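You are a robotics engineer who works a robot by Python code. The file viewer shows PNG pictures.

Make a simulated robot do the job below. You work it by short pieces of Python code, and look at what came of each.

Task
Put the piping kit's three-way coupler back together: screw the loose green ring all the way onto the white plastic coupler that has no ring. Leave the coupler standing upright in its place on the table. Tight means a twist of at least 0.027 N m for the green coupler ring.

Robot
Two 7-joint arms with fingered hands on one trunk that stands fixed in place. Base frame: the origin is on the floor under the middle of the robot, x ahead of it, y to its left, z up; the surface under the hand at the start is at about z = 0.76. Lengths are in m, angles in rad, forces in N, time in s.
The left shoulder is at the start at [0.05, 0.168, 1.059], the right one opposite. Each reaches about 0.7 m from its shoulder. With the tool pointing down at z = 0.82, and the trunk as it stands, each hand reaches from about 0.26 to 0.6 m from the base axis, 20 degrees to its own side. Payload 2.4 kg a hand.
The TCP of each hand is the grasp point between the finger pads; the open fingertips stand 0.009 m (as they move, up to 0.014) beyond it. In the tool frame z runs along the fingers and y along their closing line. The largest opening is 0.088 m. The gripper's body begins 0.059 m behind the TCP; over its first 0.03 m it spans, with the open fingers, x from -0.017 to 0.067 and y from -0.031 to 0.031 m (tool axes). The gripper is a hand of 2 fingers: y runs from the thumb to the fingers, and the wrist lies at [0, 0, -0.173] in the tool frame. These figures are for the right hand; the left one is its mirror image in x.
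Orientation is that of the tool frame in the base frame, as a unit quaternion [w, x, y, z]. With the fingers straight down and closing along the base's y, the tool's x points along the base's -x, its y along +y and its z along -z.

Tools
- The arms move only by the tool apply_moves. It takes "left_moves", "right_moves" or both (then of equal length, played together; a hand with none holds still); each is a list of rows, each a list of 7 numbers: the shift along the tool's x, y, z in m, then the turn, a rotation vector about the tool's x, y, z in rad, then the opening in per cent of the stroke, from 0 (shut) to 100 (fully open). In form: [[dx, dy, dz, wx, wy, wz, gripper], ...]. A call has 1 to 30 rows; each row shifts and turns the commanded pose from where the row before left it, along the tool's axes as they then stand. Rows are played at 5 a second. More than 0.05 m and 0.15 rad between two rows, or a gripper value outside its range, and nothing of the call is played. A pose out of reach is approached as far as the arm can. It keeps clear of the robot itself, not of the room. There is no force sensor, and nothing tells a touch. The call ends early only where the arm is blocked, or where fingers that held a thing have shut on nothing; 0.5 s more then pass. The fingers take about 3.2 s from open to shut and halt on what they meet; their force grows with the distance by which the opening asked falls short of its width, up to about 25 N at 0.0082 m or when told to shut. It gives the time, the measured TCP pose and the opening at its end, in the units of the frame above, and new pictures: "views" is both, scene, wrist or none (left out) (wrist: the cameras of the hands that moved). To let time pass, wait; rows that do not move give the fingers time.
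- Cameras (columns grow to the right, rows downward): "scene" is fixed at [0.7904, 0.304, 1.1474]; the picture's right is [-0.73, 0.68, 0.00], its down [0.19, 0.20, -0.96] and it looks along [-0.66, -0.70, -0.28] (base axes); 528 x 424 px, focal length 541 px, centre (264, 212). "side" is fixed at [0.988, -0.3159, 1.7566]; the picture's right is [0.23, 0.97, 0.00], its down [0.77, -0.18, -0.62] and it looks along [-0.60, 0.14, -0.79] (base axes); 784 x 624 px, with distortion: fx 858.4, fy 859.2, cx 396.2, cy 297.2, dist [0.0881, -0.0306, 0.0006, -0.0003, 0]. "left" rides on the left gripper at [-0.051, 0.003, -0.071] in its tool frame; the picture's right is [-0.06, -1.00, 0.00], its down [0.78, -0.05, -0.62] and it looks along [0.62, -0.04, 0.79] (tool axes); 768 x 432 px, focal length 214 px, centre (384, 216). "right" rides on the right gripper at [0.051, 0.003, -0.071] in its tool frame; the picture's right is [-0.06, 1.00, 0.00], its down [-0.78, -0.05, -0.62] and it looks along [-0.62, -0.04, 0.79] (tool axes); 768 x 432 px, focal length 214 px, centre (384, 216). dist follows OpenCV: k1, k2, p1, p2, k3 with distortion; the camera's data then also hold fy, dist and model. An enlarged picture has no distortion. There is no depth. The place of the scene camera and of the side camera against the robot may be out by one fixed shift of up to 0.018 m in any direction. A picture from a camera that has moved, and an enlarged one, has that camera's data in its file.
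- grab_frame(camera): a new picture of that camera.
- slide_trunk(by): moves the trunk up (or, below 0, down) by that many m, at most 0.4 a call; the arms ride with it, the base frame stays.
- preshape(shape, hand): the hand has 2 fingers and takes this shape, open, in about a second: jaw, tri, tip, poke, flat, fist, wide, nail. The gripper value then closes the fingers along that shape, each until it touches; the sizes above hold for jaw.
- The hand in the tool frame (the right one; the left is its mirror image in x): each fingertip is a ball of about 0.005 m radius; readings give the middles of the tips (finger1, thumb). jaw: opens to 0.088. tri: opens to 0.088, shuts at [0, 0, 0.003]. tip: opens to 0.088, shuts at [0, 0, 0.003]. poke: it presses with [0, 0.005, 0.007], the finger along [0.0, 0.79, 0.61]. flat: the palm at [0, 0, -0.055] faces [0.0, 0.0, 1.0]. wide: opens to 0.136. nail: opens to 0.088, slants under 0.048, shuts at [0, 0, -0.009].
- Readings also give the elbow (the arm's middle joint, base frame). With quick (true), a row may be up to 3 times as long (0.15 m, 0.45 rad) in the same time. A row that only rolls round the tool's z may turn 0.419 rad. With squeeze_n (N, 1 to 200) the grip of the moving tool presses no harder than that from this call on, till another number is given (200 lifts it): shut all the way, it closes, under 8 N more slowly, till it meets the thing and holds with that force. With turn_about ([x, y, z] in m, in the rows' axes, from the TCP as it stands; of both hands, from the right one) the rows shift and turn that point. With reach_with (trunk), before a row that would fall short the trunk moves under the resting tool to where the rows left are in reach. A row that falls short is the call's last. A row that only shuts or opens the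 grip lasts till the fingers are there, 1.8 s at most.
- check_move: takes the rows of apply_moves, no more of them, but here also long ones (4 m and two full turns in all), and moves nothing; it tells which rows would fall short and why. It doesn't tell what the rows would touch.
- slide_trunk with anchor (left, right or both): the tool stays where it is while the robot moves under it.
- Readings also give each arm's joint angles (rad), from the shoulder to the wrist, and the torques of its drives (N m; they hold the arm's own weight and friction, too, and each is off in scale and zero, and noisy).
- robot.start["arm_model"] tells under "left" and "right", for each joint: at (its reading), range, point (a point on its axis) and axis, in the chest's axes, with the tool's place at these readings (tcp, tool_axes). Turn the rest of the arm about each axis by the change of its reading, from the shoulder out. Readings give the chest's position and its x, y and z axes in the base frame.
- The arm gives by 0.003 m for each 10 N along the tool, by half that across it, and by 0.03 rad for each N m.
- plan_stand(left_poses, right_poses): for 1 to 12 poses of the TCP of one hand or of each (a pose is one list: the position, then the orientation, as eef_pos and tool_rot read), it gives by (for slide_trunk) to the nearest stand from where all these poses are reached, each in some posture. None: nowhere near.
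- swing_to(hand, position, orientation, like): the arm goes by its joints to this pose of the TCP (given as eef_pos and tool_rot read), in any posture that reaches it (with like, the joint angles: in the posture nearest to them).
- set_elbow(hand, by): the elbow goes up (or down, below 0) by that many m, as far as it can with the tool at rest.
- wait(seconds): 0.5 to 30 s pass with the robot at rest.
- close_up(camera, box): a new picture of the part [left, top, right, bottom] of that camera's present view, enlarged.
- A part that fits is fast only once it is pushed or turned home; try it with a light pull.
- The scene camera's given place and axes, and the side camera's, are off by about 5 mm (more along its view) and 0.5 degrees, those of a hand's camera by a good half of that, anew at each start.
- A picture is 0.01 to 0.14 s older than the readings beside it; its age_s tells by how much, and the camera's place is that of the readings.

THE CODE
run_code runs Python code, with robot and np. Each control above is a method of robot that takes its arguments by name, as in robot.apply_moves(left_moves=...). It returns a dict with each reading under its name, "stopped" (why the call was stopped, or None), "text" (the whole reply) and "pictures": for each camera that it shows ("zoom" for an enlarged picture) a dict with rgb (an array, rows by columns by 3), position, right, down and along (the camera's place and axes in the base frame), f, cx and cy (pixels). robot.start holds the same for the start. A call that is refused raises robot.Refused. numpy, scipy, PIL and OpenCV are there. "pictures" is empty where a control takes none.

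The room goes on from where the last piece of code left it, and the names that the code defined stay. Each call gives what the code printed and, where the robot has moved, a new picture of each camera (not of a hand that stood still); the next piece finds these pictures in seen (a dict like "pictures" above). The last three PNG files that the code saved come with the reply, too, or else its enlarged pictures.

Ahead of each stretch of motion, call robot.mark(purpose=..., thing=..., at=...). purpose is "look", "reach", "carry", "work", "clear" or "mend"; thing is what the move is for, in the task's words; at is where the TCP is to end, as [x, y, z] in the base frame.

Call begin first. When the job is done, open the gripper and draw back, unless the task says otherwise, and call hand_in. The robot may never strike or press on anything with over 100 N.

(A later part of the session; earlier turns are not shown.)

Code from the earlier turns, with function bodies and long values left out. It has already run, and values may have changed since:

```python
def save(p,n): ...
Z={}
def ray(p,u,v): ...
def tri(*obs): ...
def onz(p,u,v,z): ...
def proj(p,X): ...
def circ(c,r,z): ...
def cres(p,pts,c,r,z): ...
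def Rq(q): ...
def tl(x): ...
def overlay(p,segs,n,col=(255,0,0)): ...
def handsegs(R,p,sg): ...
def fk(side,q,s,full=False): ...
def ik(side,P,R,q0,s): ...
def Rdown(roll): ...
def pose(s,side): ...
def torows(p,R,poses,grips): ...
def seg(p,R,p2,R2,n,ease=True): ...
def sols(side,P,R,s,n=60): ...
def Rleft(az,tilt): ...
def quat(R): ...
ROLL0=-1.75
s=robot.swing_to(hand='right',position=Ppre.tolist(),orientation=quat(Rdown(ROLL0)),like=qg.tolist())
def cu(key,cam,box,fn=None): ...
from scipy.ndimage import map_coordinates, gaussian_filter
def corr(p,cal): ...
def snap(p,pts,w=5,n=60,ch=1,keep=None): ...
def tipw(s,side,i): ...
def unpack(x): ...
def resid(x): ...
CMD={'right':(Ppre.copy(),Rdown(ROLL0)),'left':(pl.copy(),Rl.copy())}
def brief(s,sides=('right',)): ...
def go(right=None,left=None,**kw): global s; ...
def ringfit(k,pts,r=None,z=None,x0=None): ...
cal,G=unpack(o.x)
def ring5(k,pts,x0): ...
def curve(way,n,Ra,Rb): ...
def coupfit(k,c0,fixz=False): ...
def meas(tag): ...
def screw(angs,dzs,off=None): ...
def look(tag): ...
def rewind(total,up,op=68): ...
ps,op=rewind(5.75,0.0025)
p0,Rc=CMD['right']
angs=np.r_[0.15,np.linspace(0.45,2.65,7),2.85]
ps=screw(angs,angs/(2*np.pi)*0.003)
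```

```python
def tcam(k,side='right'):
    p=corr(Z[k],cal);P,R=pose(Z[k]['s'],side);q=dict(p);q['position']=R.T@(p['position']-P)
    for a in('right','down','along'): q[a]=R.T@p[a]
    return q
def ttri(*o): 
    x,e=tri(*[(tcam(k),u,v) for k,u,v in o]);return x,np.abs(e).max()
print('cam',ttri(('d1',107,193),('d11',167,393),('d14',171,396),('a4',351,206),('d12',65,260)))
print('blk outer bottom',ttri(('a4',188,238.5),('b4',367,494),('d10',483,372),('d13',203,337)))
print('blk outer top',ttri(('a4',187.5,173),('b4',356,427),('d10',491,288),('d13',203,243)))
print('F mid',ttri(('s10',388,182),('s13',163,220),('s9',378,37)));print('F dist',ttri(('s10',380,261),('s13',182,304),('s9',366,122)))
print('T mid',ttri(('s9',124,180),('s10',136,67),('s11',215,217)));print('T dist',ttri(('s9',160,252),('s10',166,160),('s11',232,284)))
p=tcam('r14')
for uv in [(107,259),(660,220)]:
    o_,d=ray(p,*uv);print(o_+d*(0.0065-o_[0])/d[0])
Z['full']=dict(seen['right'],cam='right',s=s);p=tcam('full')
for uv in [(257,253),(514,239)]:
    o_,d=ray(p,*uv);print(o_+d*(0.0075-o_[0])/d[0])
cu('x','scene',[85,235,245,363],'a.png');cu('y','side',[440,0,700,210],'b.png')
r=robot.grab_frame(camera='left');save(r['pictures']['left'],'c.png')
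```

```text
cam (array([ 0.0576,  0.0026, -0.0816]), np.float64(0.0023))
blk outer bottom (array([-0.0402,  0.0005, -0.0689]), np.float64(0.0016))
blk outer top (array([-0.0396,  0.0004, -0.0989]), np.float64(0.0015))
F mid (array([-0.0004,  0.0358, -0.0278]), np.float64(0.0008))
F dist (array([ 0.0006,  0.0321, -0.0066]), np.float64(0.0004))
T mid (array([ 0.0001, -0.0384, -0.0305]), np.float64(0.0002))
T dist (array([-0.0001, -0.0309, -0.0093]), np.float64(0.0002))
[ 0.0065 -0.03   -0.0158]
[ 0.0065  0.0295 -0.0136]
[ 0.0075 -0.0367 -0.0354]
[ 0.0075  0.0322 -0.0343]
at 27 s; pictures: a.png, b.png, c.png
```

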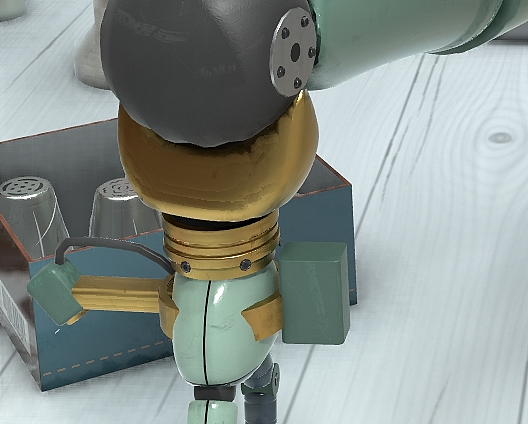

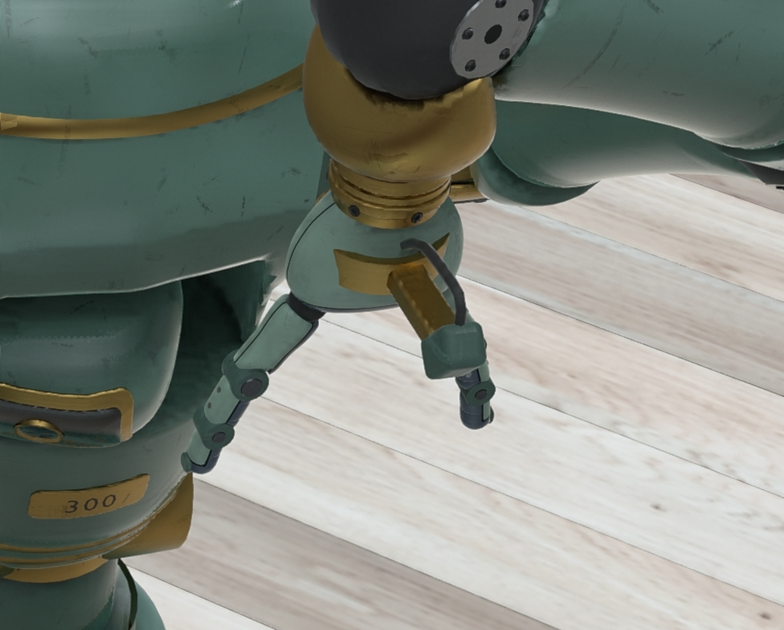

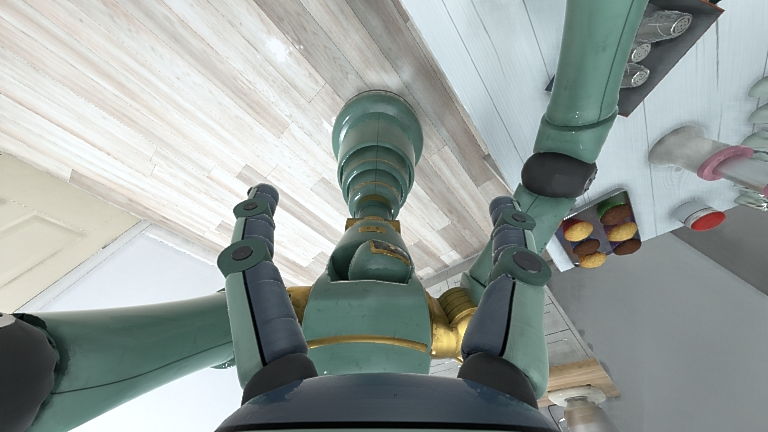

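```python
from scipy.spatial.distance import cdist
def hand(sg,state):
    S_=[];N=[]
    def cap(a,b,ra,rb,nm,n=8):
        for u in np.linspace(0,1,n): S_.append([*(np.array(a)*(1-u)+np.array(b)*u),ra*(1-u)+rb*u]);N.append(nm)
    J={'shut':[(0.021,-0.058),(0.036,-0.032),(0.0315,-0.011),(0.0255,0.003)],'open':[(0.021,-0.058),(0.039,-0.033),(0.037,-0.012),(0.0355,0.0035)]}[state]
    for y in(1,-1):
        for i,(ra,rb) in enumerate([(0.0075,0.0075),(0.0075,0.006),(0.006,0.0055)]):
            cap([0,y*J[i][0],J[i][1]],[0,y*J[i+1][0],J[i+1][1]],ra,rb,'f%d'%i)
        cap([0,y*J[1][0],J[1][1]],[0,y*J[1][0],J[1][1]],0.009,0.009,'j1',1);cap([0,y*J[2][0],J[2][1]],[0,y*J[2][0],J[2][1]],0.0075,0.0075,'j2',1)
    for z,a,b in [(-0.062,0.011,0.025),(-0.07,0.011,0.025),(-0.08,0.011,0.021),(-0.09,0.011,0.015)]:
        for t in np.linspace(0,2*np.pi,28,endpoint=False): S_.append([a*np.cos(t),b*np.sin(t),z,0.006]);N.append('palm')
    cap([0,0,-0.1],[0,0,-0.12],0.02,0.02,'neck');cap([0,0,-0.143],[0,0,-0.173],0.035,0.037,'wrist')
    for x in np.linspace(-0.036,-0.016,5):
        for y in(-0.003,0.003): cap([sg*x,y,-0.073],[sg*x,y,-0.095],0.005,0.005,'block')
    cap([sg*0.054,0.003,-0.077],[sg*0.060,0.003,-0.085],0.011,0.011,'cam',3);cap([sg*0.017,0,-0.08],[sg*0.05,0.003,-0.08],0.006,0.006,'arm')
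    cap([sg*0.02,0,-0.095],[sg*0.054,0.003,-0.1],0.003,0.003,'cable')
    return np.array(S_),N
def place(H,P,R): return np.c_[H[0][:,:3]@R.T+P,H[0][:,3]],H[1]
def clear(A,B):
    D=cdist(A[0][:,:3],B[0][:,:3])-A[0][:,3:]-B[0][:,3];i,j=np.unravel_index(D.argmin(),D.shape);return round(D[i,j]*1e3,1),A[1][i],B[1][j]
TZ=0.7604;CX=np.array([0.511,-0.1752,TZ]);AZ=-0.95
for tilt in (20,24,27):
    RL=Rleft(AZ,np.radians(tilt));PL=CX+[0,0,0.0085]-RL[:,2]*0.003-np.array([np.cos(AZ),np.sin(AZ),0])*0.002
    A=place(hand(-1,'shut'),PL,RL);low=A[0][:,2]-A[0][:,3]-TZ
    print('tilt',tilt,{n:round(low[np.array(A[1])==n].min()*1e3,1) for n in('f2','block','wrist')})
    for phi in range(-90,91,15):
        # phi: turn of the right hand from having a finger towards the left hand
        a=-AZ+np.pi/2+np.radians(phi)
        print('  ',phi,round(a,2),[clear(A,place(hand(1,stt),CX+[0,0,0.0285],Rdown(a))) for stt in('shut','open')])
```

```text
tilt 20 {'f2': np.float64(3.0), 'block': np.float64(-4.3), 'wrist': np.float64(23.4)}
   -90 0.95 [(np.float64(-7.4), 'cam', 'cam'), (np.float64(-7.4), 'cam', 'cam')]
   -75 1.21 [(np.float64(-0.4), 'cam', 'cam'), (np.float64(-0.4), 'cam', 'cam')]
   -60 1.47 [(np.float64(2.6), 'j2', 'f2'), (np.float64(-1.6), 'f1', 'f2')]
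   -45 1.74 [(np.float64(5.4), 'j2', 'f2'), (np.float64(-0.5), 'f1', 'f2')]
   -30 2.0 [(np.float64(10.4), 'j2', 'f2'), (np.float64(4.8), 'j1', 'f2')]
   -15 2.26 [(np.float64(15.1), 'f0', 'j2'), (np.float64(10.2), 'f0', 'f2')]
   0 2.52 [(np.float64(14.3), 'palm', 'f1'), (np.float64(8.8), 'palm', 'j2')]
   15 2.78 [(np.float64(15.1), 'f0', 'j2'), (np.float64(10.2), 'f0', 'f2')]
   30 3.04 [(np.float64(10.4), 'j2', 'f2'), (np.float64(4.8), 'j1', 'f2')]
   45 3.31 [(np.float64(5.4), 'j2', 'f2'), (np.float64(-0.5), 'f1', 'f2')]
   60 3.57 [(np.float64(2.6), 'j2', 'f2'), (np.float64(-1.6), 'f1', 'f2')]
   75 3.83 [(np.float64(3.4), 'j2', 'f2'), (np.float64(0.4), 'j2', 'f2')]
   90 4.09 [(np.float64(5.6), 'f2', 'f2'), (np.float64(6.6), 'j2', 'f2')]
tilt 24 {'f2': np.float64(3.0), 'block': np.float64(1.5), 'wrist': np.float64(32.9)}
   -90 0.95 [(np.float64(-14.5), 'cam', 'cam'), (np.float64(-14.5), 'cam', 'cam')]
   -75 1.21 [(np.float64(-5.4), 'cam', 'cam'), (np.float64(-5.4), 'cam', 'cam')]
   -60 1.47 [(np.float64(1.9), 'j2', 'f2'), (np.float64(-3.0), 'f1', 'f2')]
   -45 1.74 [(np.float64(4.9), 'j2', 'f2'), (np.float64(-1.6), 'f1', 'f2')]
   -30 2.0 [(np.float64(9.9), 'f1', 'f2'), (np.float64(4.0), 'f0', 'f2')]
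   -15 2.26 [(np.float64(12.4), 'palm', 'f1'), (np.float64(8.4), 'palm', 'j2')]
   0 2.52 [(np.float64(10.9), 'palm', 'f1'), (np.float64(6.9), 'palm', 'j2')]
   15 2.78 [(np.float64(12.0), 'cam', 'palm'), (np.float64(8.4), 'palm', 'j2')]
   30 3.04 [(np.float64(9.9), 'f1', 'f2'), (np.float64(4.0), 'f0', 'f2')]
   45 3.31 [(np.float64(4.9), 'j2', 'f2'), (np.float64(-1.6), 'f1', 'f2')]
   60 3.57 [(np.float64(1.9), 'j2', 'f2'), (np.float64(-3.0), 'f1', 'f2')]
   75 3.83 [(np.float64(2.6), 'j2', 'f2'), (np.float64(-0.5), 'j2', 'f2')]
   90 4.09 [(np.float64(4.4), 'cam', 'block'), (np.float64(4.4), 'cam', 'block')]
tilt 27 {'f2': np.float64(3.0), 'block': np.float64(5.9), 'wrist': np.float64(39.8)}
   -90 0.95 [(np.float64(-18.3), 'cam', 'cam'), (np.float64(-18.3), 'cam', 'cam')]
   -75 1.21 [(np.float64(-7.6), 'cam', 'cam'), (np.float64(-7.6), 'cam', 'cam')]
   -60 1.47 [(np.float64(1.3), 'j2', 'f2'), (np.float64(-4.0), 'f1', 'f2')]
   -45 1.74 [(np.float64(4.5), 'j2', 'f2'), (np.float64(-2.2), 'f1', 'f2')]
   -30 2.0 [(np.float64(8.3), 'f0', 'j2'), (np.float64(3.2), 'f0', 'f2')]
   -15 2.26 [(np.float64(8.7), 'cam', 'palm'), (np.float64(6.4), 'palm', 'f1')]
   0 2.52 [(np.float64(7.1), 'cam', 'palm'), (np.float64(4.5), 'palm', 'f1')]
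   15 2.78 [(np.float64(7.7), 'cam', 'palm'), (np.float64(6.4), 'palm', 'f1')]
   30 3.04 [(np.float64(8.3), 'f0', 'j2'), (np.float64(3.2), 'f0', 'f2')]
   45 3.31 [(np.float64(4.5), 'j2', 'f2'), (np.float64(-2.2), 'f1', 'f2')]
   60 3.57 [(np.float64(1.3), 'j2', 'f2'), (np.float64(-4.0), 'f1', 'f2')]
   75 3.83 [(np.float64(1.9), 'j2', 'f2'), (np.float64(-1.2), 'j2', 'f2')]
   90 4.09 [(np.float64(-0.6), 'cam', 'block'), (np.float64(-0.6), 'cam', 'block')]
at 27 s; pictures: none, as the robot has not moved
```

```python
AZ=-1.05;RL=Rleft(AZ,np.radians(25));HD=np.array([np.cos(AZ),np.sin(AZ),0])
PL=CX+[0,0,0.0085]-RL[:,2]*0.003-HD*0.001
PLpre=PL-RL[:,2]*0.05
A0=-AZ+np.pi/2-np.radians(27);cur=ROLL0-0.05+5.75;print(A0,cur,PL,PLpre)
n=18
lp=curve([CMD['left'][0],[0.405,-0.045,0.93],PL-RL[:,2]*0.11+[0,0,0.015],PLpre],n,CMD['left'][1],RL)
tot=cur-A0
u=np.clip((np.arange(1,n+1)-6)/8,0,1);u=0.5*u+0.5*(3*u*u-2*u**3)
rp=screw(-tot*u,-0.0035*np.clip(np.arange(1,n+1)/8,0,1))
lr=torows(*CMD['left'],lp+[(PL,RL)]*3,[76]*(n+3))
rr=torows(*CMD['right'],rp+[rp[-1]]+[(rp[-1][0],Rdown(A0+a)) for a in (0.55,1.1)],[68]*(n+3))
print(np.linalg.norm(np.array(lr)[:,:3],axis=1),np.linalg.norm(np.array(lr)[:,3:6],axis=1),np.array(rr)[:,5])
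print(robot.check_move(left_moves=lr,right_moves=rr)['text'])
q=np.array(s['left_joint angles'])
for P,R in lp+[(PL,RL)]:
    q,e=ik('left',P,R,q,s);print(P,np.round(q,2),round(e,4),fk('left',q,s,True)[2][3])
```

```text
2.1495574287564274 3.95 [ 0.5091 -0.172   0.7702] [ 0.4866 -0.1327  0.7913]
[0.0123 0.0166 0.0202 0.0232 0.0256 0.0274 0.0287 0.0294 0.0295 0.0291 0.0299 0.0298 0.0279 0.0244 0.0215 0.0196 0.0164 0.0121 0.05   0.     0.    ] [0.0415 0.0564 0.0694 0.0806 0.0899 0.0973 0.1029 0.1066 0.1085 0.1085 0.1066 0.1029 0.0973 0.0899 0.0806 0.0694 0.0564 0.0415 0.     0.     0.    ] [ 0.      0.      0.      0.      0.      0.     -0.1512 -0.2145 -0.2567 -0.2778 -0.2778 -0.2567 -0.2145 -0.1512  0.      0.      0.      0.      0.
  0.55    0.55  ]
every row is in reach
left fingertips at the last pose, as now bent (base frame): [[0.552, -0.149, 0.77], [0.466, -0.199, 0.77]]
right fingertips at the last pose, as now bent (base frame): [[0.508, -0.201, 0.786], [0.514, -0.15, 0.786]]
[ 0.3592 -0.0092  1.1443] [ 2.25  0.23 -1.34  1.39 -1.09  1.96 -0.28] 0.0 [0.2772 0.2044 1.2053]
[ 0.3602 -0.0102  1.1278] [ 2.21  0.27 -1.34  1.49 -1.12  1.89 -0.28] 0.0 [0.2807 0.2148 1.1967]
[ 0.3622 -0.0118  1.1078] [ 2.17  0.31 -1.34  1.6  -1.18  1.82 -0.28] 0.0 [0.2845 0.2257 1.1857]
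[ 0.3652 -0.0143  1.0849] [ 2.12  0.35 -1.35  1.71 -1.25  1.73 -0.29] 0.0 [0.2884 0.2364 1.1726]
[ 0.3696 -0.0177  1.0599] [ 2.06  0.39 -1.37  1.81 -1.35  1.64 -0.31] 0.0 [0.2921 0.2465 1.1575]
[ 0.3752 -0.0221  1.0335] [ 2.    0.43 -1.4   1.9  -1.46  1.54 -0.33] 0.0 [0.2953 0.2555 1.1407]
[ 0.3821 -0.0274  1.0061] [ 1.93  0.46 -1.43  1.98 -1.59  1.43 -0.35] 0.0 [0.2979 0.2633 1.1222]
[ 0.3898 -0.0334  0.9784] [ 1.86  0.49 -1.47  2.04 -1.74  1.33 -0.38] 0.0 [0.2996 0.2699 1.1022]
[ 0.3983 -0.0398  0.9508] [ 1.78  0.51 -1.52  2.07 -1.9   1.22 -0.42] 0.0 [0.3002 0.2753 1.081 ]
[ 0.4071 -0.0466  0.9239] [ 1.7   0.52 -1.57  2.07 -2.06  1.1  -0.46] 0.0 [0.2995 0.2793 1.059 ]
[ 0.4191 -0.0543  0.8976] [ 1.61  0.53 -1.61  2.04 -2.21  0.98 -0.51] 0.0 [0.2981 0.2804 1.037 ]
[ 0.4332 -0.0635  0.873 ] [ 1.53  0.52 -1.64  1.96 -2.33  0.84 -0.57] 0.0 [0.2967 0.2777 1.0165]
[ 0.4471 -0.0737  0.8511] [ 1.46  0.49 -1.66  1.86 -2.43  0.7  -0.63] 0.0 [0.2957 0.2715 0.9985]
[ 0.4588 -0.0847  0.8328] [ 1.41  0.46 -1.68  1.76 -2.5   0.57 -0.68] 0.0 [0.2951 0.2626 0.9831]
[ 0.4682 -0.0972  0.818 ] [ 1.36  0.41 -1.68  1.65 -2.56  0.45 -0.73] 0.0 [0.295  0.2509 0.9701]
[ 0.476  -0.1108  0.8063] [ 1.32  0.36 -1.69  1.55 -2.6   0.34 -0.76] 0.0 [0.2953 0.2369 0.9596]
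[ 0.4822 -0.1232  0.7974] [ 1.3   0.31 -1.69  1.45 -2.63  0.25 -0.79] 0.0 [0.2957 0.2233 0.9521]
[ 0.4866 -0.1327  0.7913] [ 1.28  0.26 -1.7   1.37 -2.64  0.19 -0.81] 0.0 [0.2958 0.212  0.9471]
[ 0.5091 -0.172   0.7702] [ 1.3   0.03 -1.82  1.02 -2.58  0.03 -0.76] 0.0001 [0.3    0.1503 0.949 ]
at 27 s; pictures: scene, side
```

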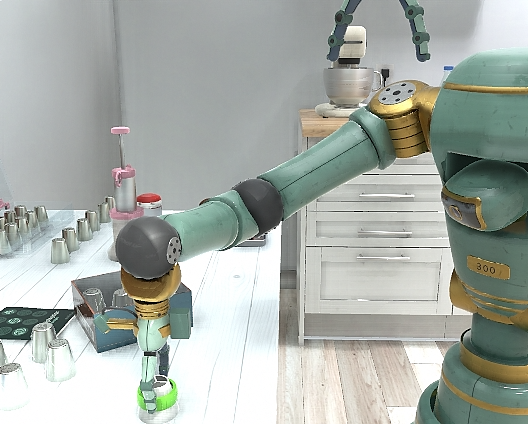

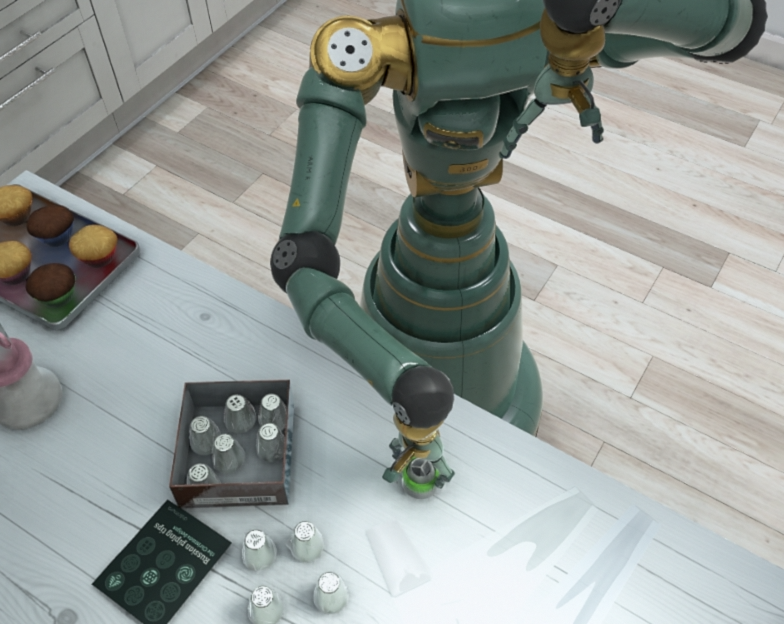

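```python
robot.mark(purpose='reach',thing='white plastic coupler',at=PL.tolist())
go(right=(rp,66),left=(lp,76))
cu('r15','right',[270,130,510,265]);cu('s15','scene',[105,312,245,424],'b.png');cu('d15','side',[355,385,515,513],'c.png');meas('15')
cu('l15','left',[240,140,530,303],'a.png')
```

```text
t 31.2 stopped None
right [ 0.5118 -0.1767  0.7898] cmd [ 0.5109 -0.1782  0.7892] rot err [ 0.001  -0.0018 -0.0023] w 0.0572 [[0.0004, 0.0346, 0.0031], [0.0003, -0.0354, 0.0028]] 
 q [1.237, 0.513, -1.077, 1.147, 1.105, -1.628, 1.098] tau [8.76, 1.06, 3.27, 1.34, 0.0, 0.12, 0.05]
left [ 0.4852 -0.1325  0.7935] cmd [ 0.4866 -0.1327  0.7913] rot err [-0.0056  0.0011  0.0007] w 0.067 [[0.0004, 0.039, 0.0044], [-0.0004, -0.0386, 0.003]] 
 q [1.246, 0.279, -1.646, 1.403, -2.611, 0.227, -0.887] tau [8.41, 0.24, 3.62, 0.87, -0.06, -0.03, -0.01]
["left joints allow a turn about the tool's z of: [2.443, -4.363]", "right joints allow a turn about the tool's z of: [2.793, -4.014]"]
ring [ 0.509  -0.1772  0.7919] 6e-05 in tool [ 0.0005 -0.0025 -0.0034]
coupler [ 0.5091 -0.177   0.8002] 11.5 127.2 ring-coupler [-0.0001 -0.0002 -0.0084]
scene coupler (array([ 0.5113, -0.175 ,  0.7998]), np.float64(11.1), np.float64(95.2))
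at 31 s; pictures: scene, right, left, side, b.png, c.png, a.png
```

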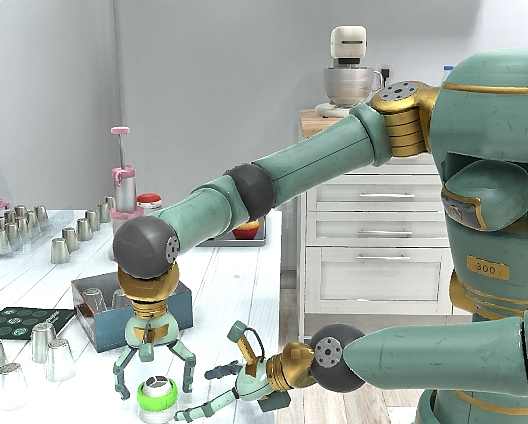

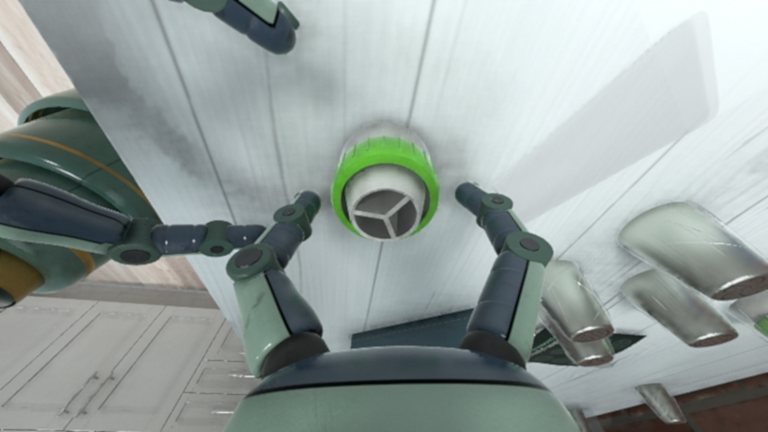

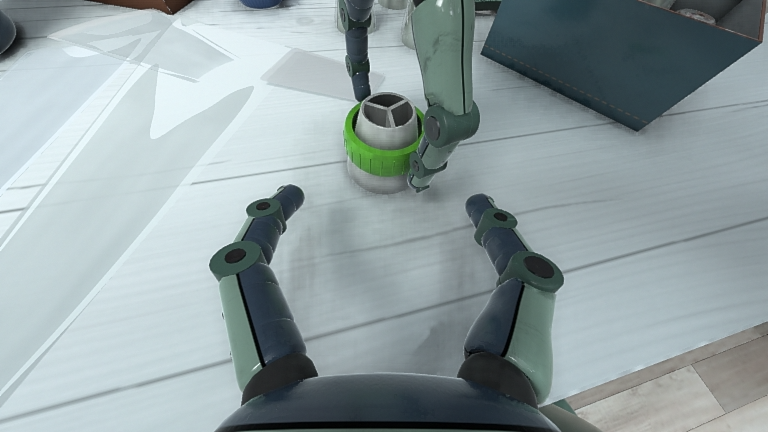

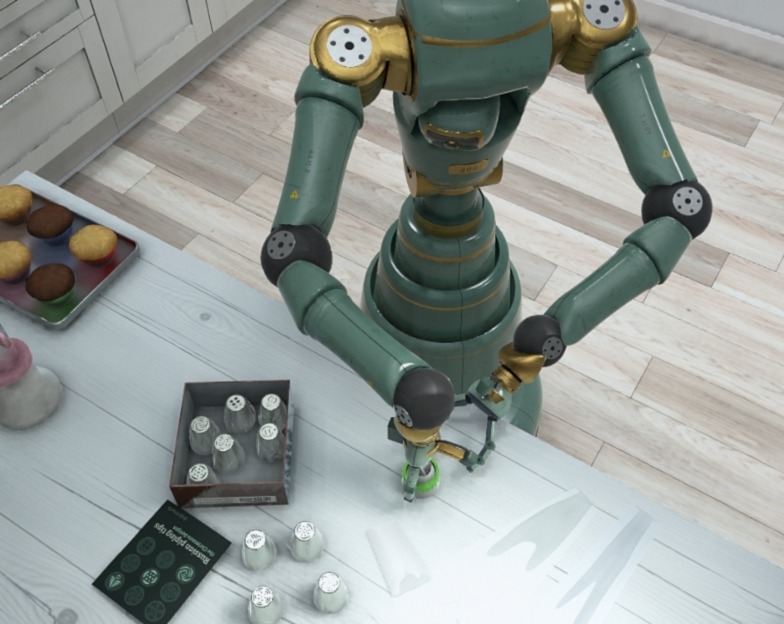

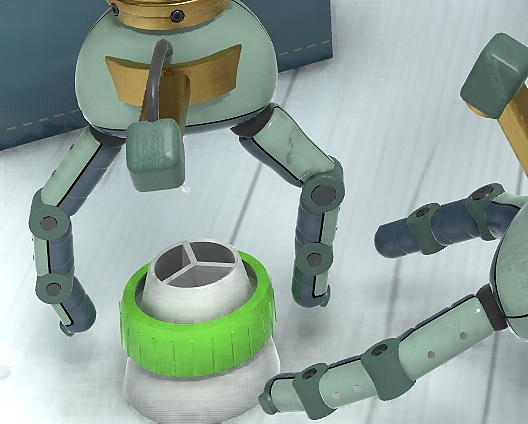

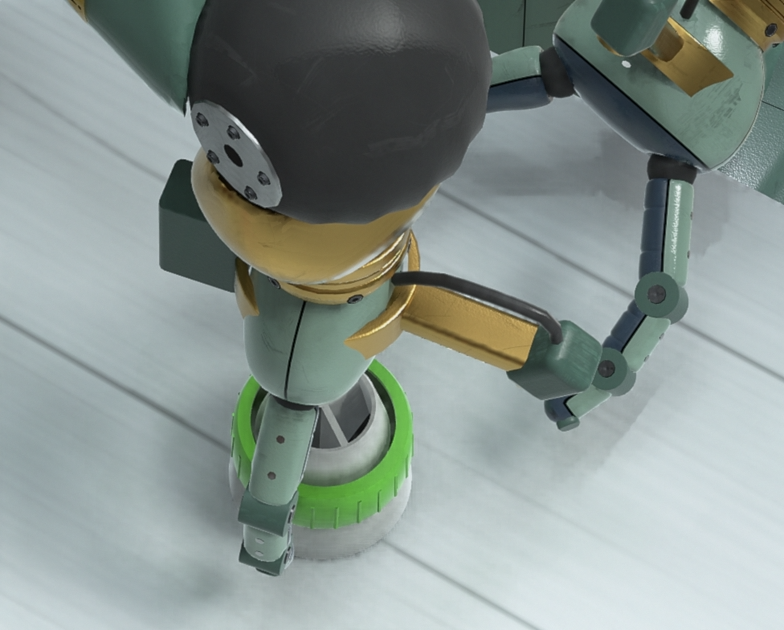

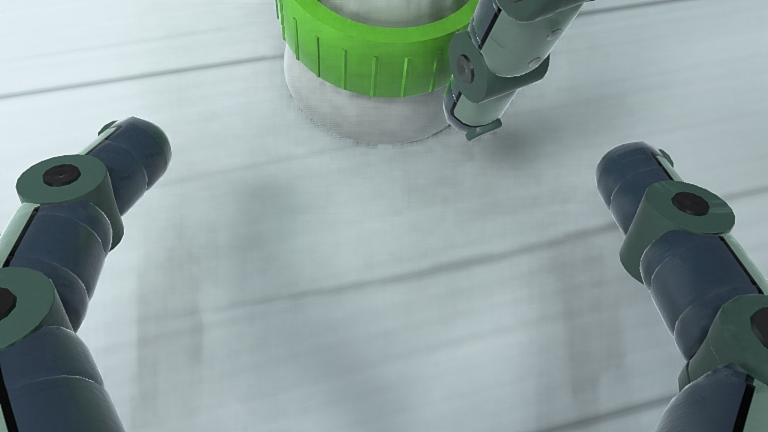

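```python
Z['fr']=dict(seen['right'],cam='right',s=s);Z['fl']=dict(seen['left'],cam='left',s=s)
C=lambda k:corr(Z[k],cal)
f_=tri((C('s15'),280,393),(C('d15'),561,409),(C('fr'),279,36));print(f_,tipw(s,'left',0))
o_,d=ray(C('s15'),392,241);t=tipw(s,'left',1);print(o_+d*((t-o_)@d),t)
cu('l15b','left',[300,85,480,200],'a.png');print(coupfit('l15b',[0.511,-0.175,G[6]],True),coupfit('l15b',[0.511,-0.175,G[6]]))
for uv,i in (((137,150),0),((631,175),1)):
    o_,d=ray(C('l15'),*uv);t=tipw(s,'left',i);print(o_+d*((t-o_)@d)-t)
print(Z['l15']['position']-RL@np.array([-0.051,0.003,-0.071]))
```

```text
(array([ 0.5199, -0.1172,  0.7906]), [array([-0.0005,  0.0004, -0.    ]), array([-0.0012, -0.0011,  0.0003]), array([ 0.0017,  0.0008, -0.0003])]) [ 0.5209 -0.1162  0.7914]
[ 0.4537 -0.1541  0.7918] [ 0.4533 -0.1544  0.7925]
(array([ 0.5086, -0.1764,  0.7998]), np.float64(11.9), np.float64(111.5)) (array([ 0.5075, -0.1743,  0.8014]), np.float64(12.2), np.float64(128.6))
[-0.0012  0.0002 -0.0009]
[-0.003   0.      0.0005]
[ 0.4838 -0.1318  0.7933]
at 31 s; pictures: a.png
```

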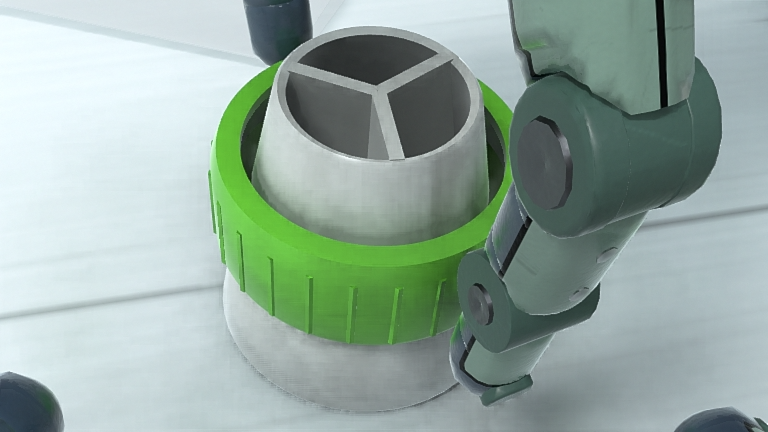

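```python
tgt=CMD['left'][0]+np.array([0.0241,-0.0392,-0.0226])
n=8
robot.mark(purpose='reach',thing='white plastic coupler',at=PL.tolist())
go(left=(seg(*CMD['left'],tgt,RL,n),76),right=([CMD['right']]*n,0),squeeze_n=2.5)
cu('s16','scene',[105,312,245,424],'b.png');cu('l16','left',[250,120,520,272],'a.png');cu('r16','right',[230,70,570,262],'c.png')
print(tipw(s,'left',0),tipw(s,'left',1),coupfit('l16',[0.509,-0.176,G[6]]))
```

```text
t 33.8 stopped None
right [ 0.5118 -0.1769  0.7897] cmd [ 0.5109 -0.1782  0.7892] rot err [ 0.001  -0.0018 -0.0023] w 0.0403 [[0.0004, 0.0212, 0.004], [0.0003, -0.0314, 0.0031]] 
 q [1.237, 0.515, -1.077, 1.148, 1.105, -1.628, 1.098] tau [8.92, 1.02, 3.16, 1.3, 0.02, 0.12, 0.06]
left [ 0.5092 -0.1721  0.7709] cmd [ 0.5107 -0.1719  0.7687] rot err [-0.0047  0.0026  0.0001] w 0.067 [[0.0004, 0.039, 0.0044], [-0.0004, -0.0386, 0.003]] 
 q [1.274, 0.056, -1.756, 1.049, -2.428, 0.072, -0.983] tau [8.84, -0.17, 3.4, 0.56, -0.03, -0.04, -0.03]
["left joints allow a turn about the tool's z of: [2.443, -5.411]", "right joints allow a turn about the tool's z of: [2.793, -4.014]"]
[ 0.5449 -0.1558  0.7688] [ 0.4772 -0.1939  0.7699] (array([ 0.5048, -0.1705,  0.8042]), np.float64(17.5), np.float64(44.9))
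at 34 s; pictures: scene, right, left, side, b.png, a.png, c.png
```

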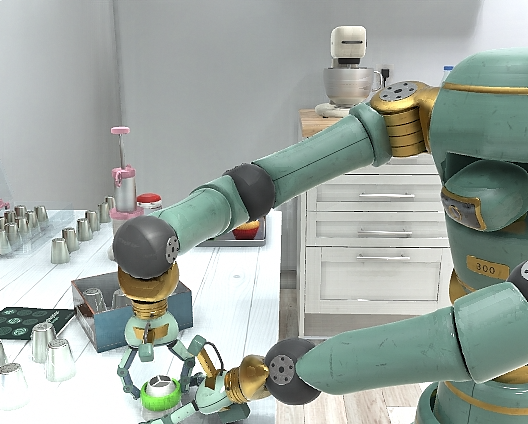

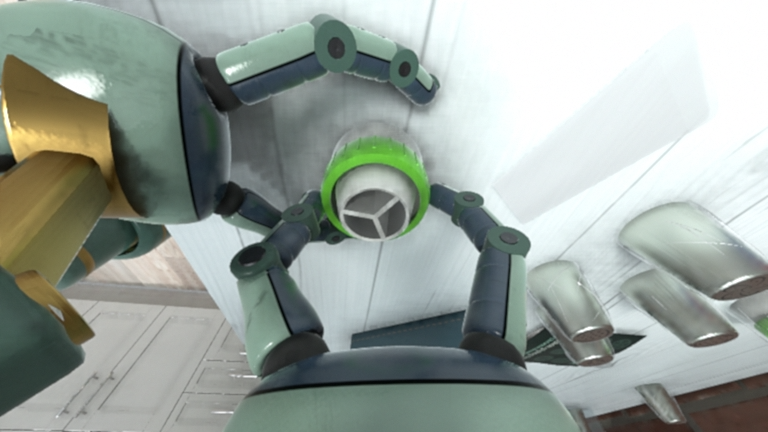

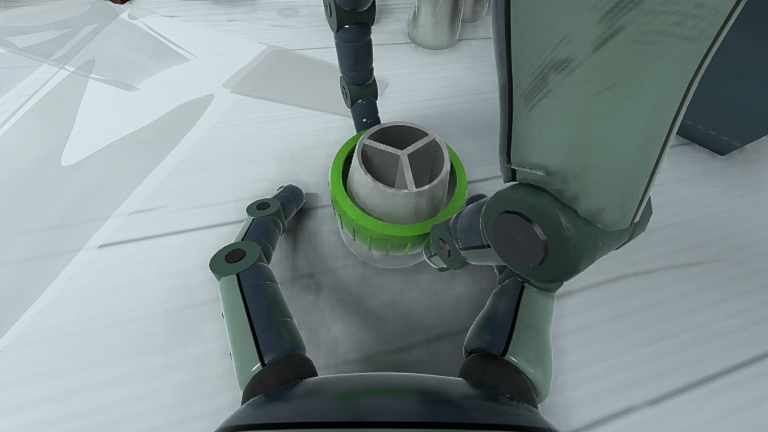

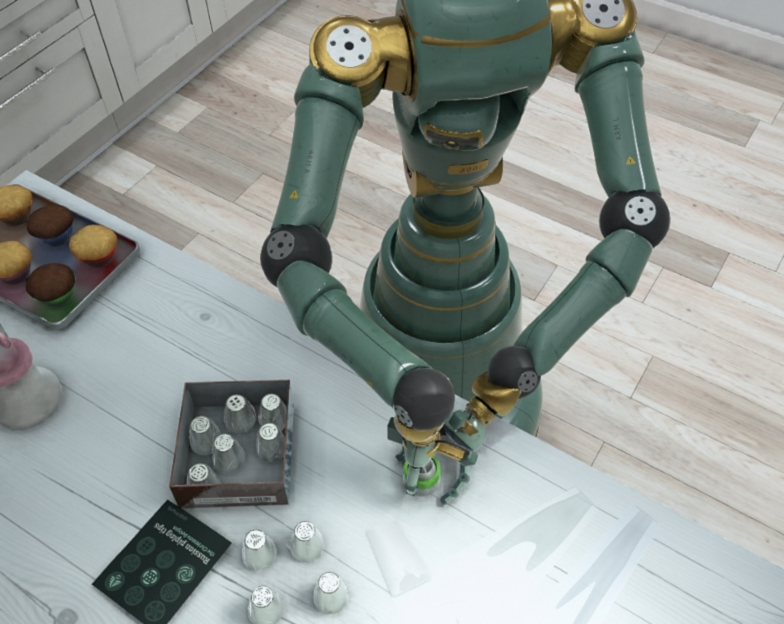

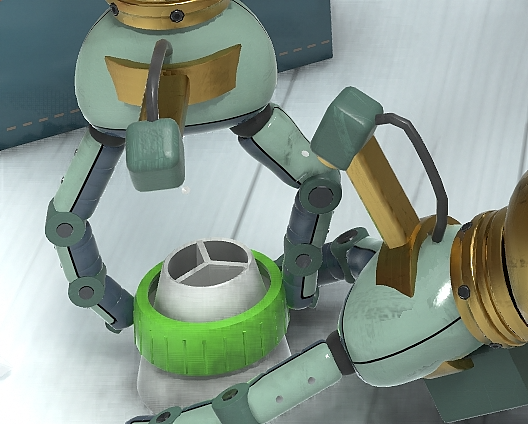

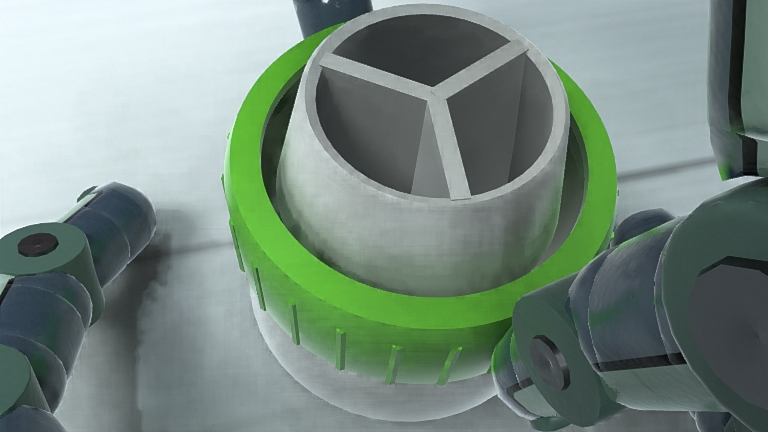

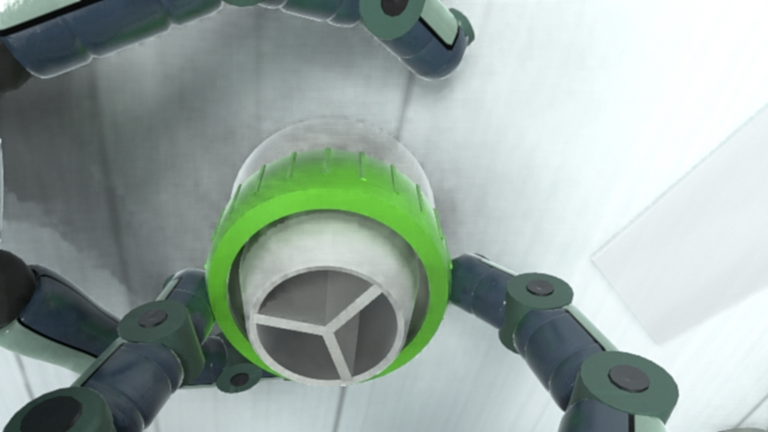

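```python
cu('s17','scene',[105,312,245,424],'b.png');cu('l17','left',[245,112,535,275],'a.png');cu('r17','right',[260,130,500,265],'c.png')
print('scene',coupfit('s15',[0.511,-0.175,G[6]],True),coupfit('s16',[0.508,-0.173,G[6]],True),coupfit('s17',[0.508,-0.173,G[6]],True))
print('left',coupfit('l17',[0.5045,-0.173,0.801]));print('right',coupfit('r17',[0.506,-0.175,0.8]))
print(Z['l17']['position']-RL@np.array([-0.051,0.003,-0.071]))
```

```text
scene (array([ 0.5113, -0.175 ,  0.7998]), np.float64(11.1), np.float64(95.2)) (array([ 0.5081, -0.1727,  0.7998]), np.float64(9.6), np.float64(95.4)) (array([ 0.5081, -0.1727,  0.7998]), np.float64(9.6), np.float64(95.4))
left (array([ 0.5045, -0.1737,  0.7999]), np.float64(10.2), np.float64(142.0))
right (array([ 0.5058, -0.1748,  0.8003]), np.float64(10.0), np.float64(140.4))
[ 0.5079 -0.1715  0.7691]
at 34 s; pictures: b.png, a.png, c.png
```

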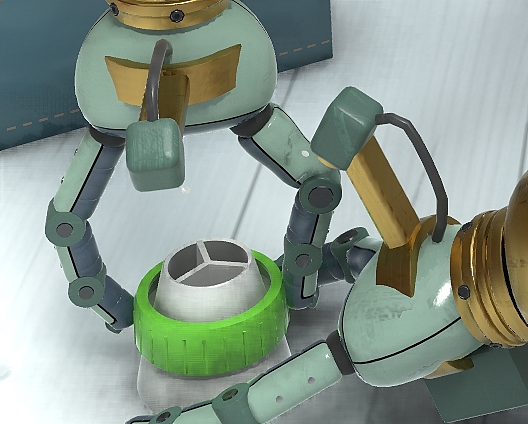

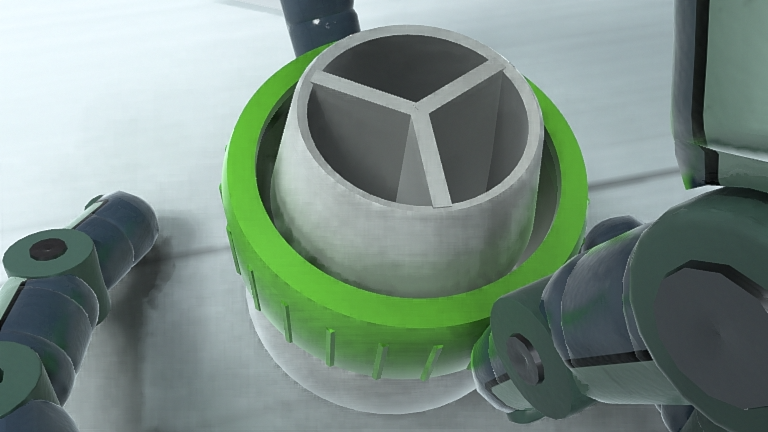

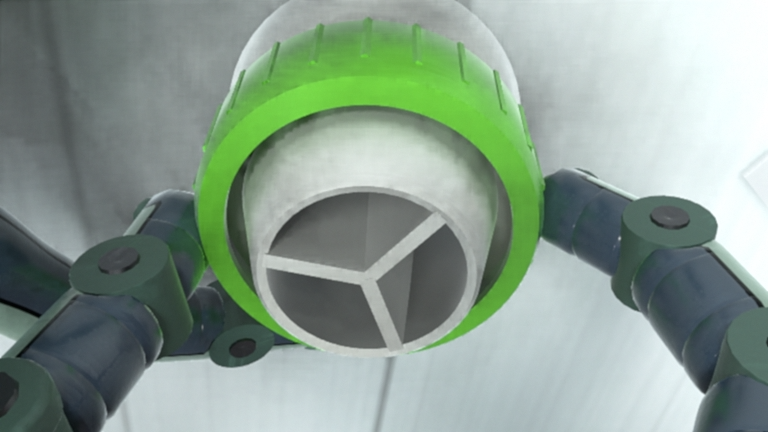

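```python
tgt=CMD['left'][0]+np.array([-0.003,0.0017,0])
robot.mark(purpose='reach',thing='white plastic coupler',at=tgt.tolist())
go(left=([(tgt,RL)]*3,[76,0,0]),squeeze_n=5)
def look2(tag):
    cu('s'+tag,'scene',[105,312,245,424],'b.png');cu('l'+tag,'left',[245,112,535,275],'a.png');cu('r'+tag,'right',[240,105,525,265],'c.png')
    print('scene',coupfit('s'+tag,[0.508,-0.173,G[6]],True));print('left',coupfit('l'+tag,[0.5045,-0.1737,0.8]));print('right',coupfit('r'+tag,[0.5063,-0.174,0.8]))
look2('18')
```

```text
t 36.1 stopped None
left [ 0.5078 -0.169   0.7706] cmd [ 0.5077 -0.1702  0.7687] rot err [-0.0056  0.0011  0.0007] w 0.0384 [[0.0, 0.0224, 0.0026], [-0.0006, -0.0272, 0.0032]] 
 q [1.258, 0.073, -1.728, 1.079, -2.449, 0.091, -0.991] tau [9.0, -0.99, 2.69, 0.67, 0.05, -0.1, -0.02]
["left joints allow a turn about the tool's z of: [2.443, -4.887]"]
scene (array([ 0.5078, -0.173 ,  0.7998]), np.float64(9.5), np.float64(93.4))
left (array([ 0.5046, -0.1726,  0.8023]), np.float64(10.0), np.float64(150.9))
right (array([ 0.5056, -0.175 ,  0.8003]), np.float64(9.8), np.float64(121.7))
at 36 s; pictures: scene, left, side, b.png, a.png, c.png
```

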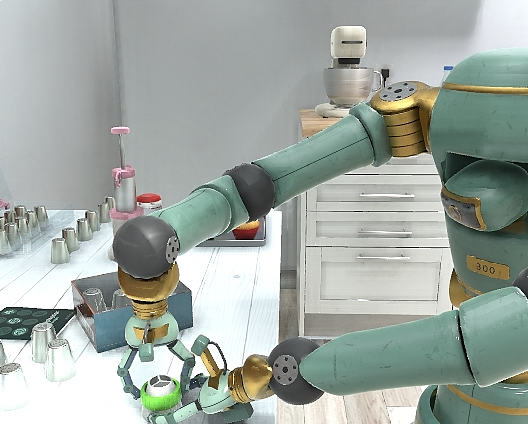

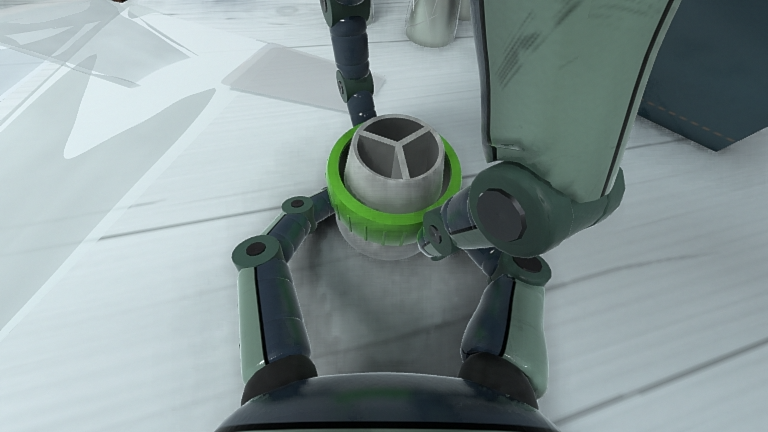

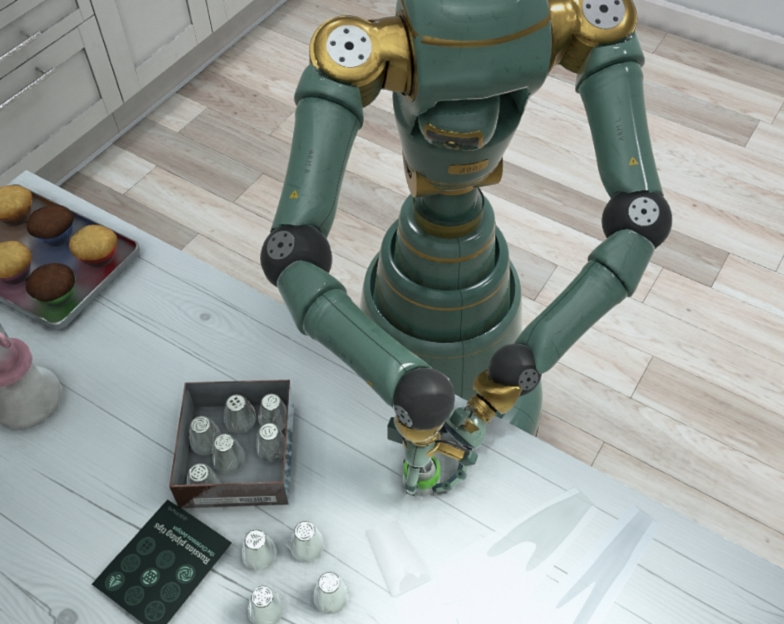

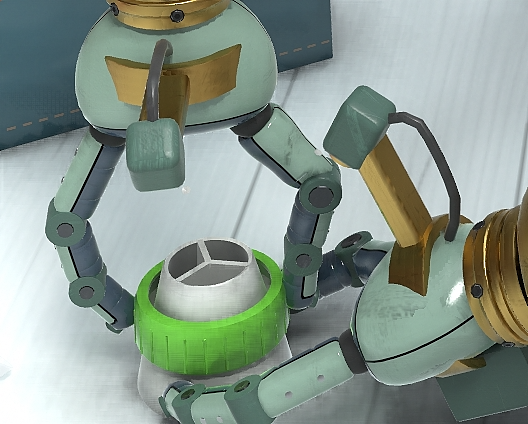

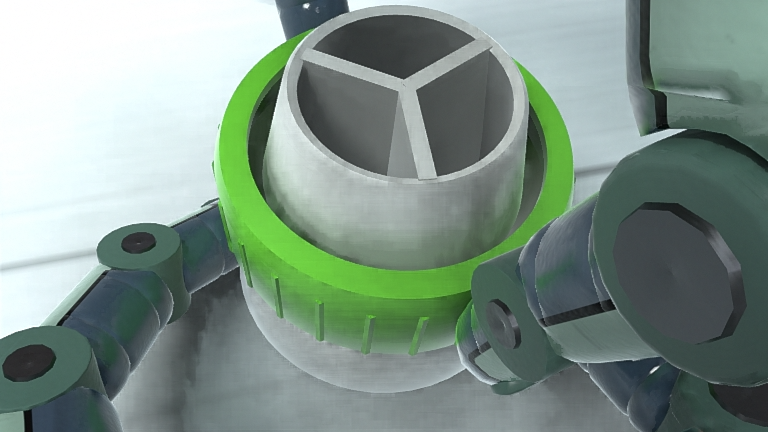

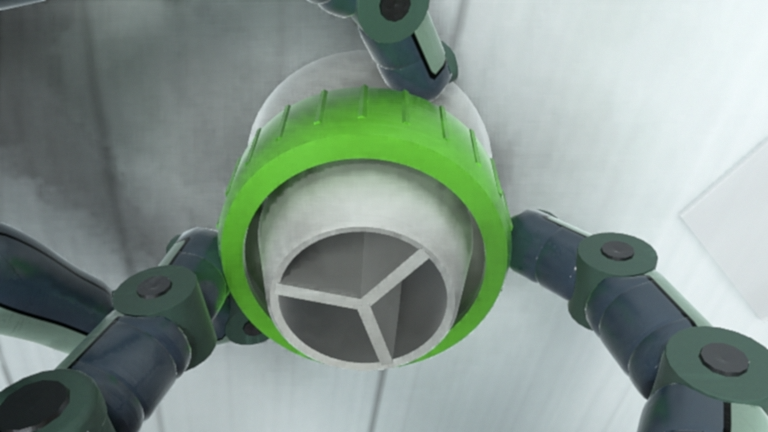

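```python
def rib(k,c,half=28):
    p=corr(Z[k],cal);im=gaussian_filter(p['rgb'][...,1].astype(float),0.7)
    v=p['position']-c;a0=np.degrees(np.arctan2(v[1],v[0]))-(12 if p['cam']=='left' else 0)
    a=np.arange(a0-30,a0+30,0.2);pr_=0
    for z in np.linspace(-0.0205,-0.0150,10):
        q=proj(p,np.stack([c[0]+0.0232*np.cos(np.radians(a)),c[1]+0.0232*np.sin(np.radians(a)),c[2]+z+0*a],1))-0.5
        pr_=pr_+map_coordinates(im,[q[:,1],q[:,0]],order=1)
    e=(pr_-gaussian_filter(pr_,10))**2;zc=(e*np.exp(2j*np.pi*a/15)).sum()/e.sum()
    return round(np.angle(zc)/2/np.pi*15%15,1),round(abs(zc),2)
def rel(tag):
    for k,c0 in (('l',[0.5045,-0.173,0.801]),('r',[0.507,-0.174,0.8])):
        c,a,sc=coupfit(k+tag,c0);rb=rib(k+tag,c);print(k,c,'coupler',a,sc,'rib',rb,'rib-coupler',round((rb[0]-a)%15,1))
def look2(tag):
    cu('s'+tag,'scene',[105,312,245,424],'b.png');cu('l'+tag,'left',[245,108,535,271],'a.png');cu('r'+tag,'right',[240,105,525,265],'c.png');rel(tag)
rel('18')
OFF=np.array([0.0006,-0.0048,0])
ps=screw([0.07,0.16,0.23],[0.0001,0.0002,0.0003])
robot.mark(purpose='work',thing='green ring tight on the white coupler',at=ps[-1][0].tolist())
go(right=(ps,0),squeeze_n=2.5);look2('19')
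```

```text
l [ 0.5046 -0.1726  0.8023] coupler 10.0 150.9 rib (np.float64(9.8), np.float64(0.78)) rib-coupler 14.8
r [ 0.5056 -0.175   0.8003] coupler 9.8 121.7 rib (np.float64(8.7), np.float64(0.76)) rib-coupler 13.9
t 37.4 stopped None
right [ 0.5097 -0.1784  0.7891] cmd [ 0.5101 -0.1789  0.7889] rot err [-0.0019 -0.0007 -0.0005] w 0.0397 [[0.0004, 0.0212, 0.004], [0.0003, -0.0314, 0.0031]] 
 q [1.218, 0.513, -1.044, 1.159, 1.08, -1.644, 1.326] tau [9.16, 0.73, 2.99, 0.89, -0.14, 0.42, 0.05]
["right joints allow a turn about the tool's z of: [1.745, -4.363]"]
l [ 0.5046 -0.1723  0.8022] coupler 7.6 147.7 rib (np.float64(14.7), np.float64(0.65)) rib-coupler 7.1
r [ 0.5049 -0.1746  0.8007] coupler 7.4 135.9 rib (np.float64(14.2), np.float64(0.74)) rib-coupler 6.8
at 37 s; pictures: scene, right, side, b.png, a.png, c.png
```

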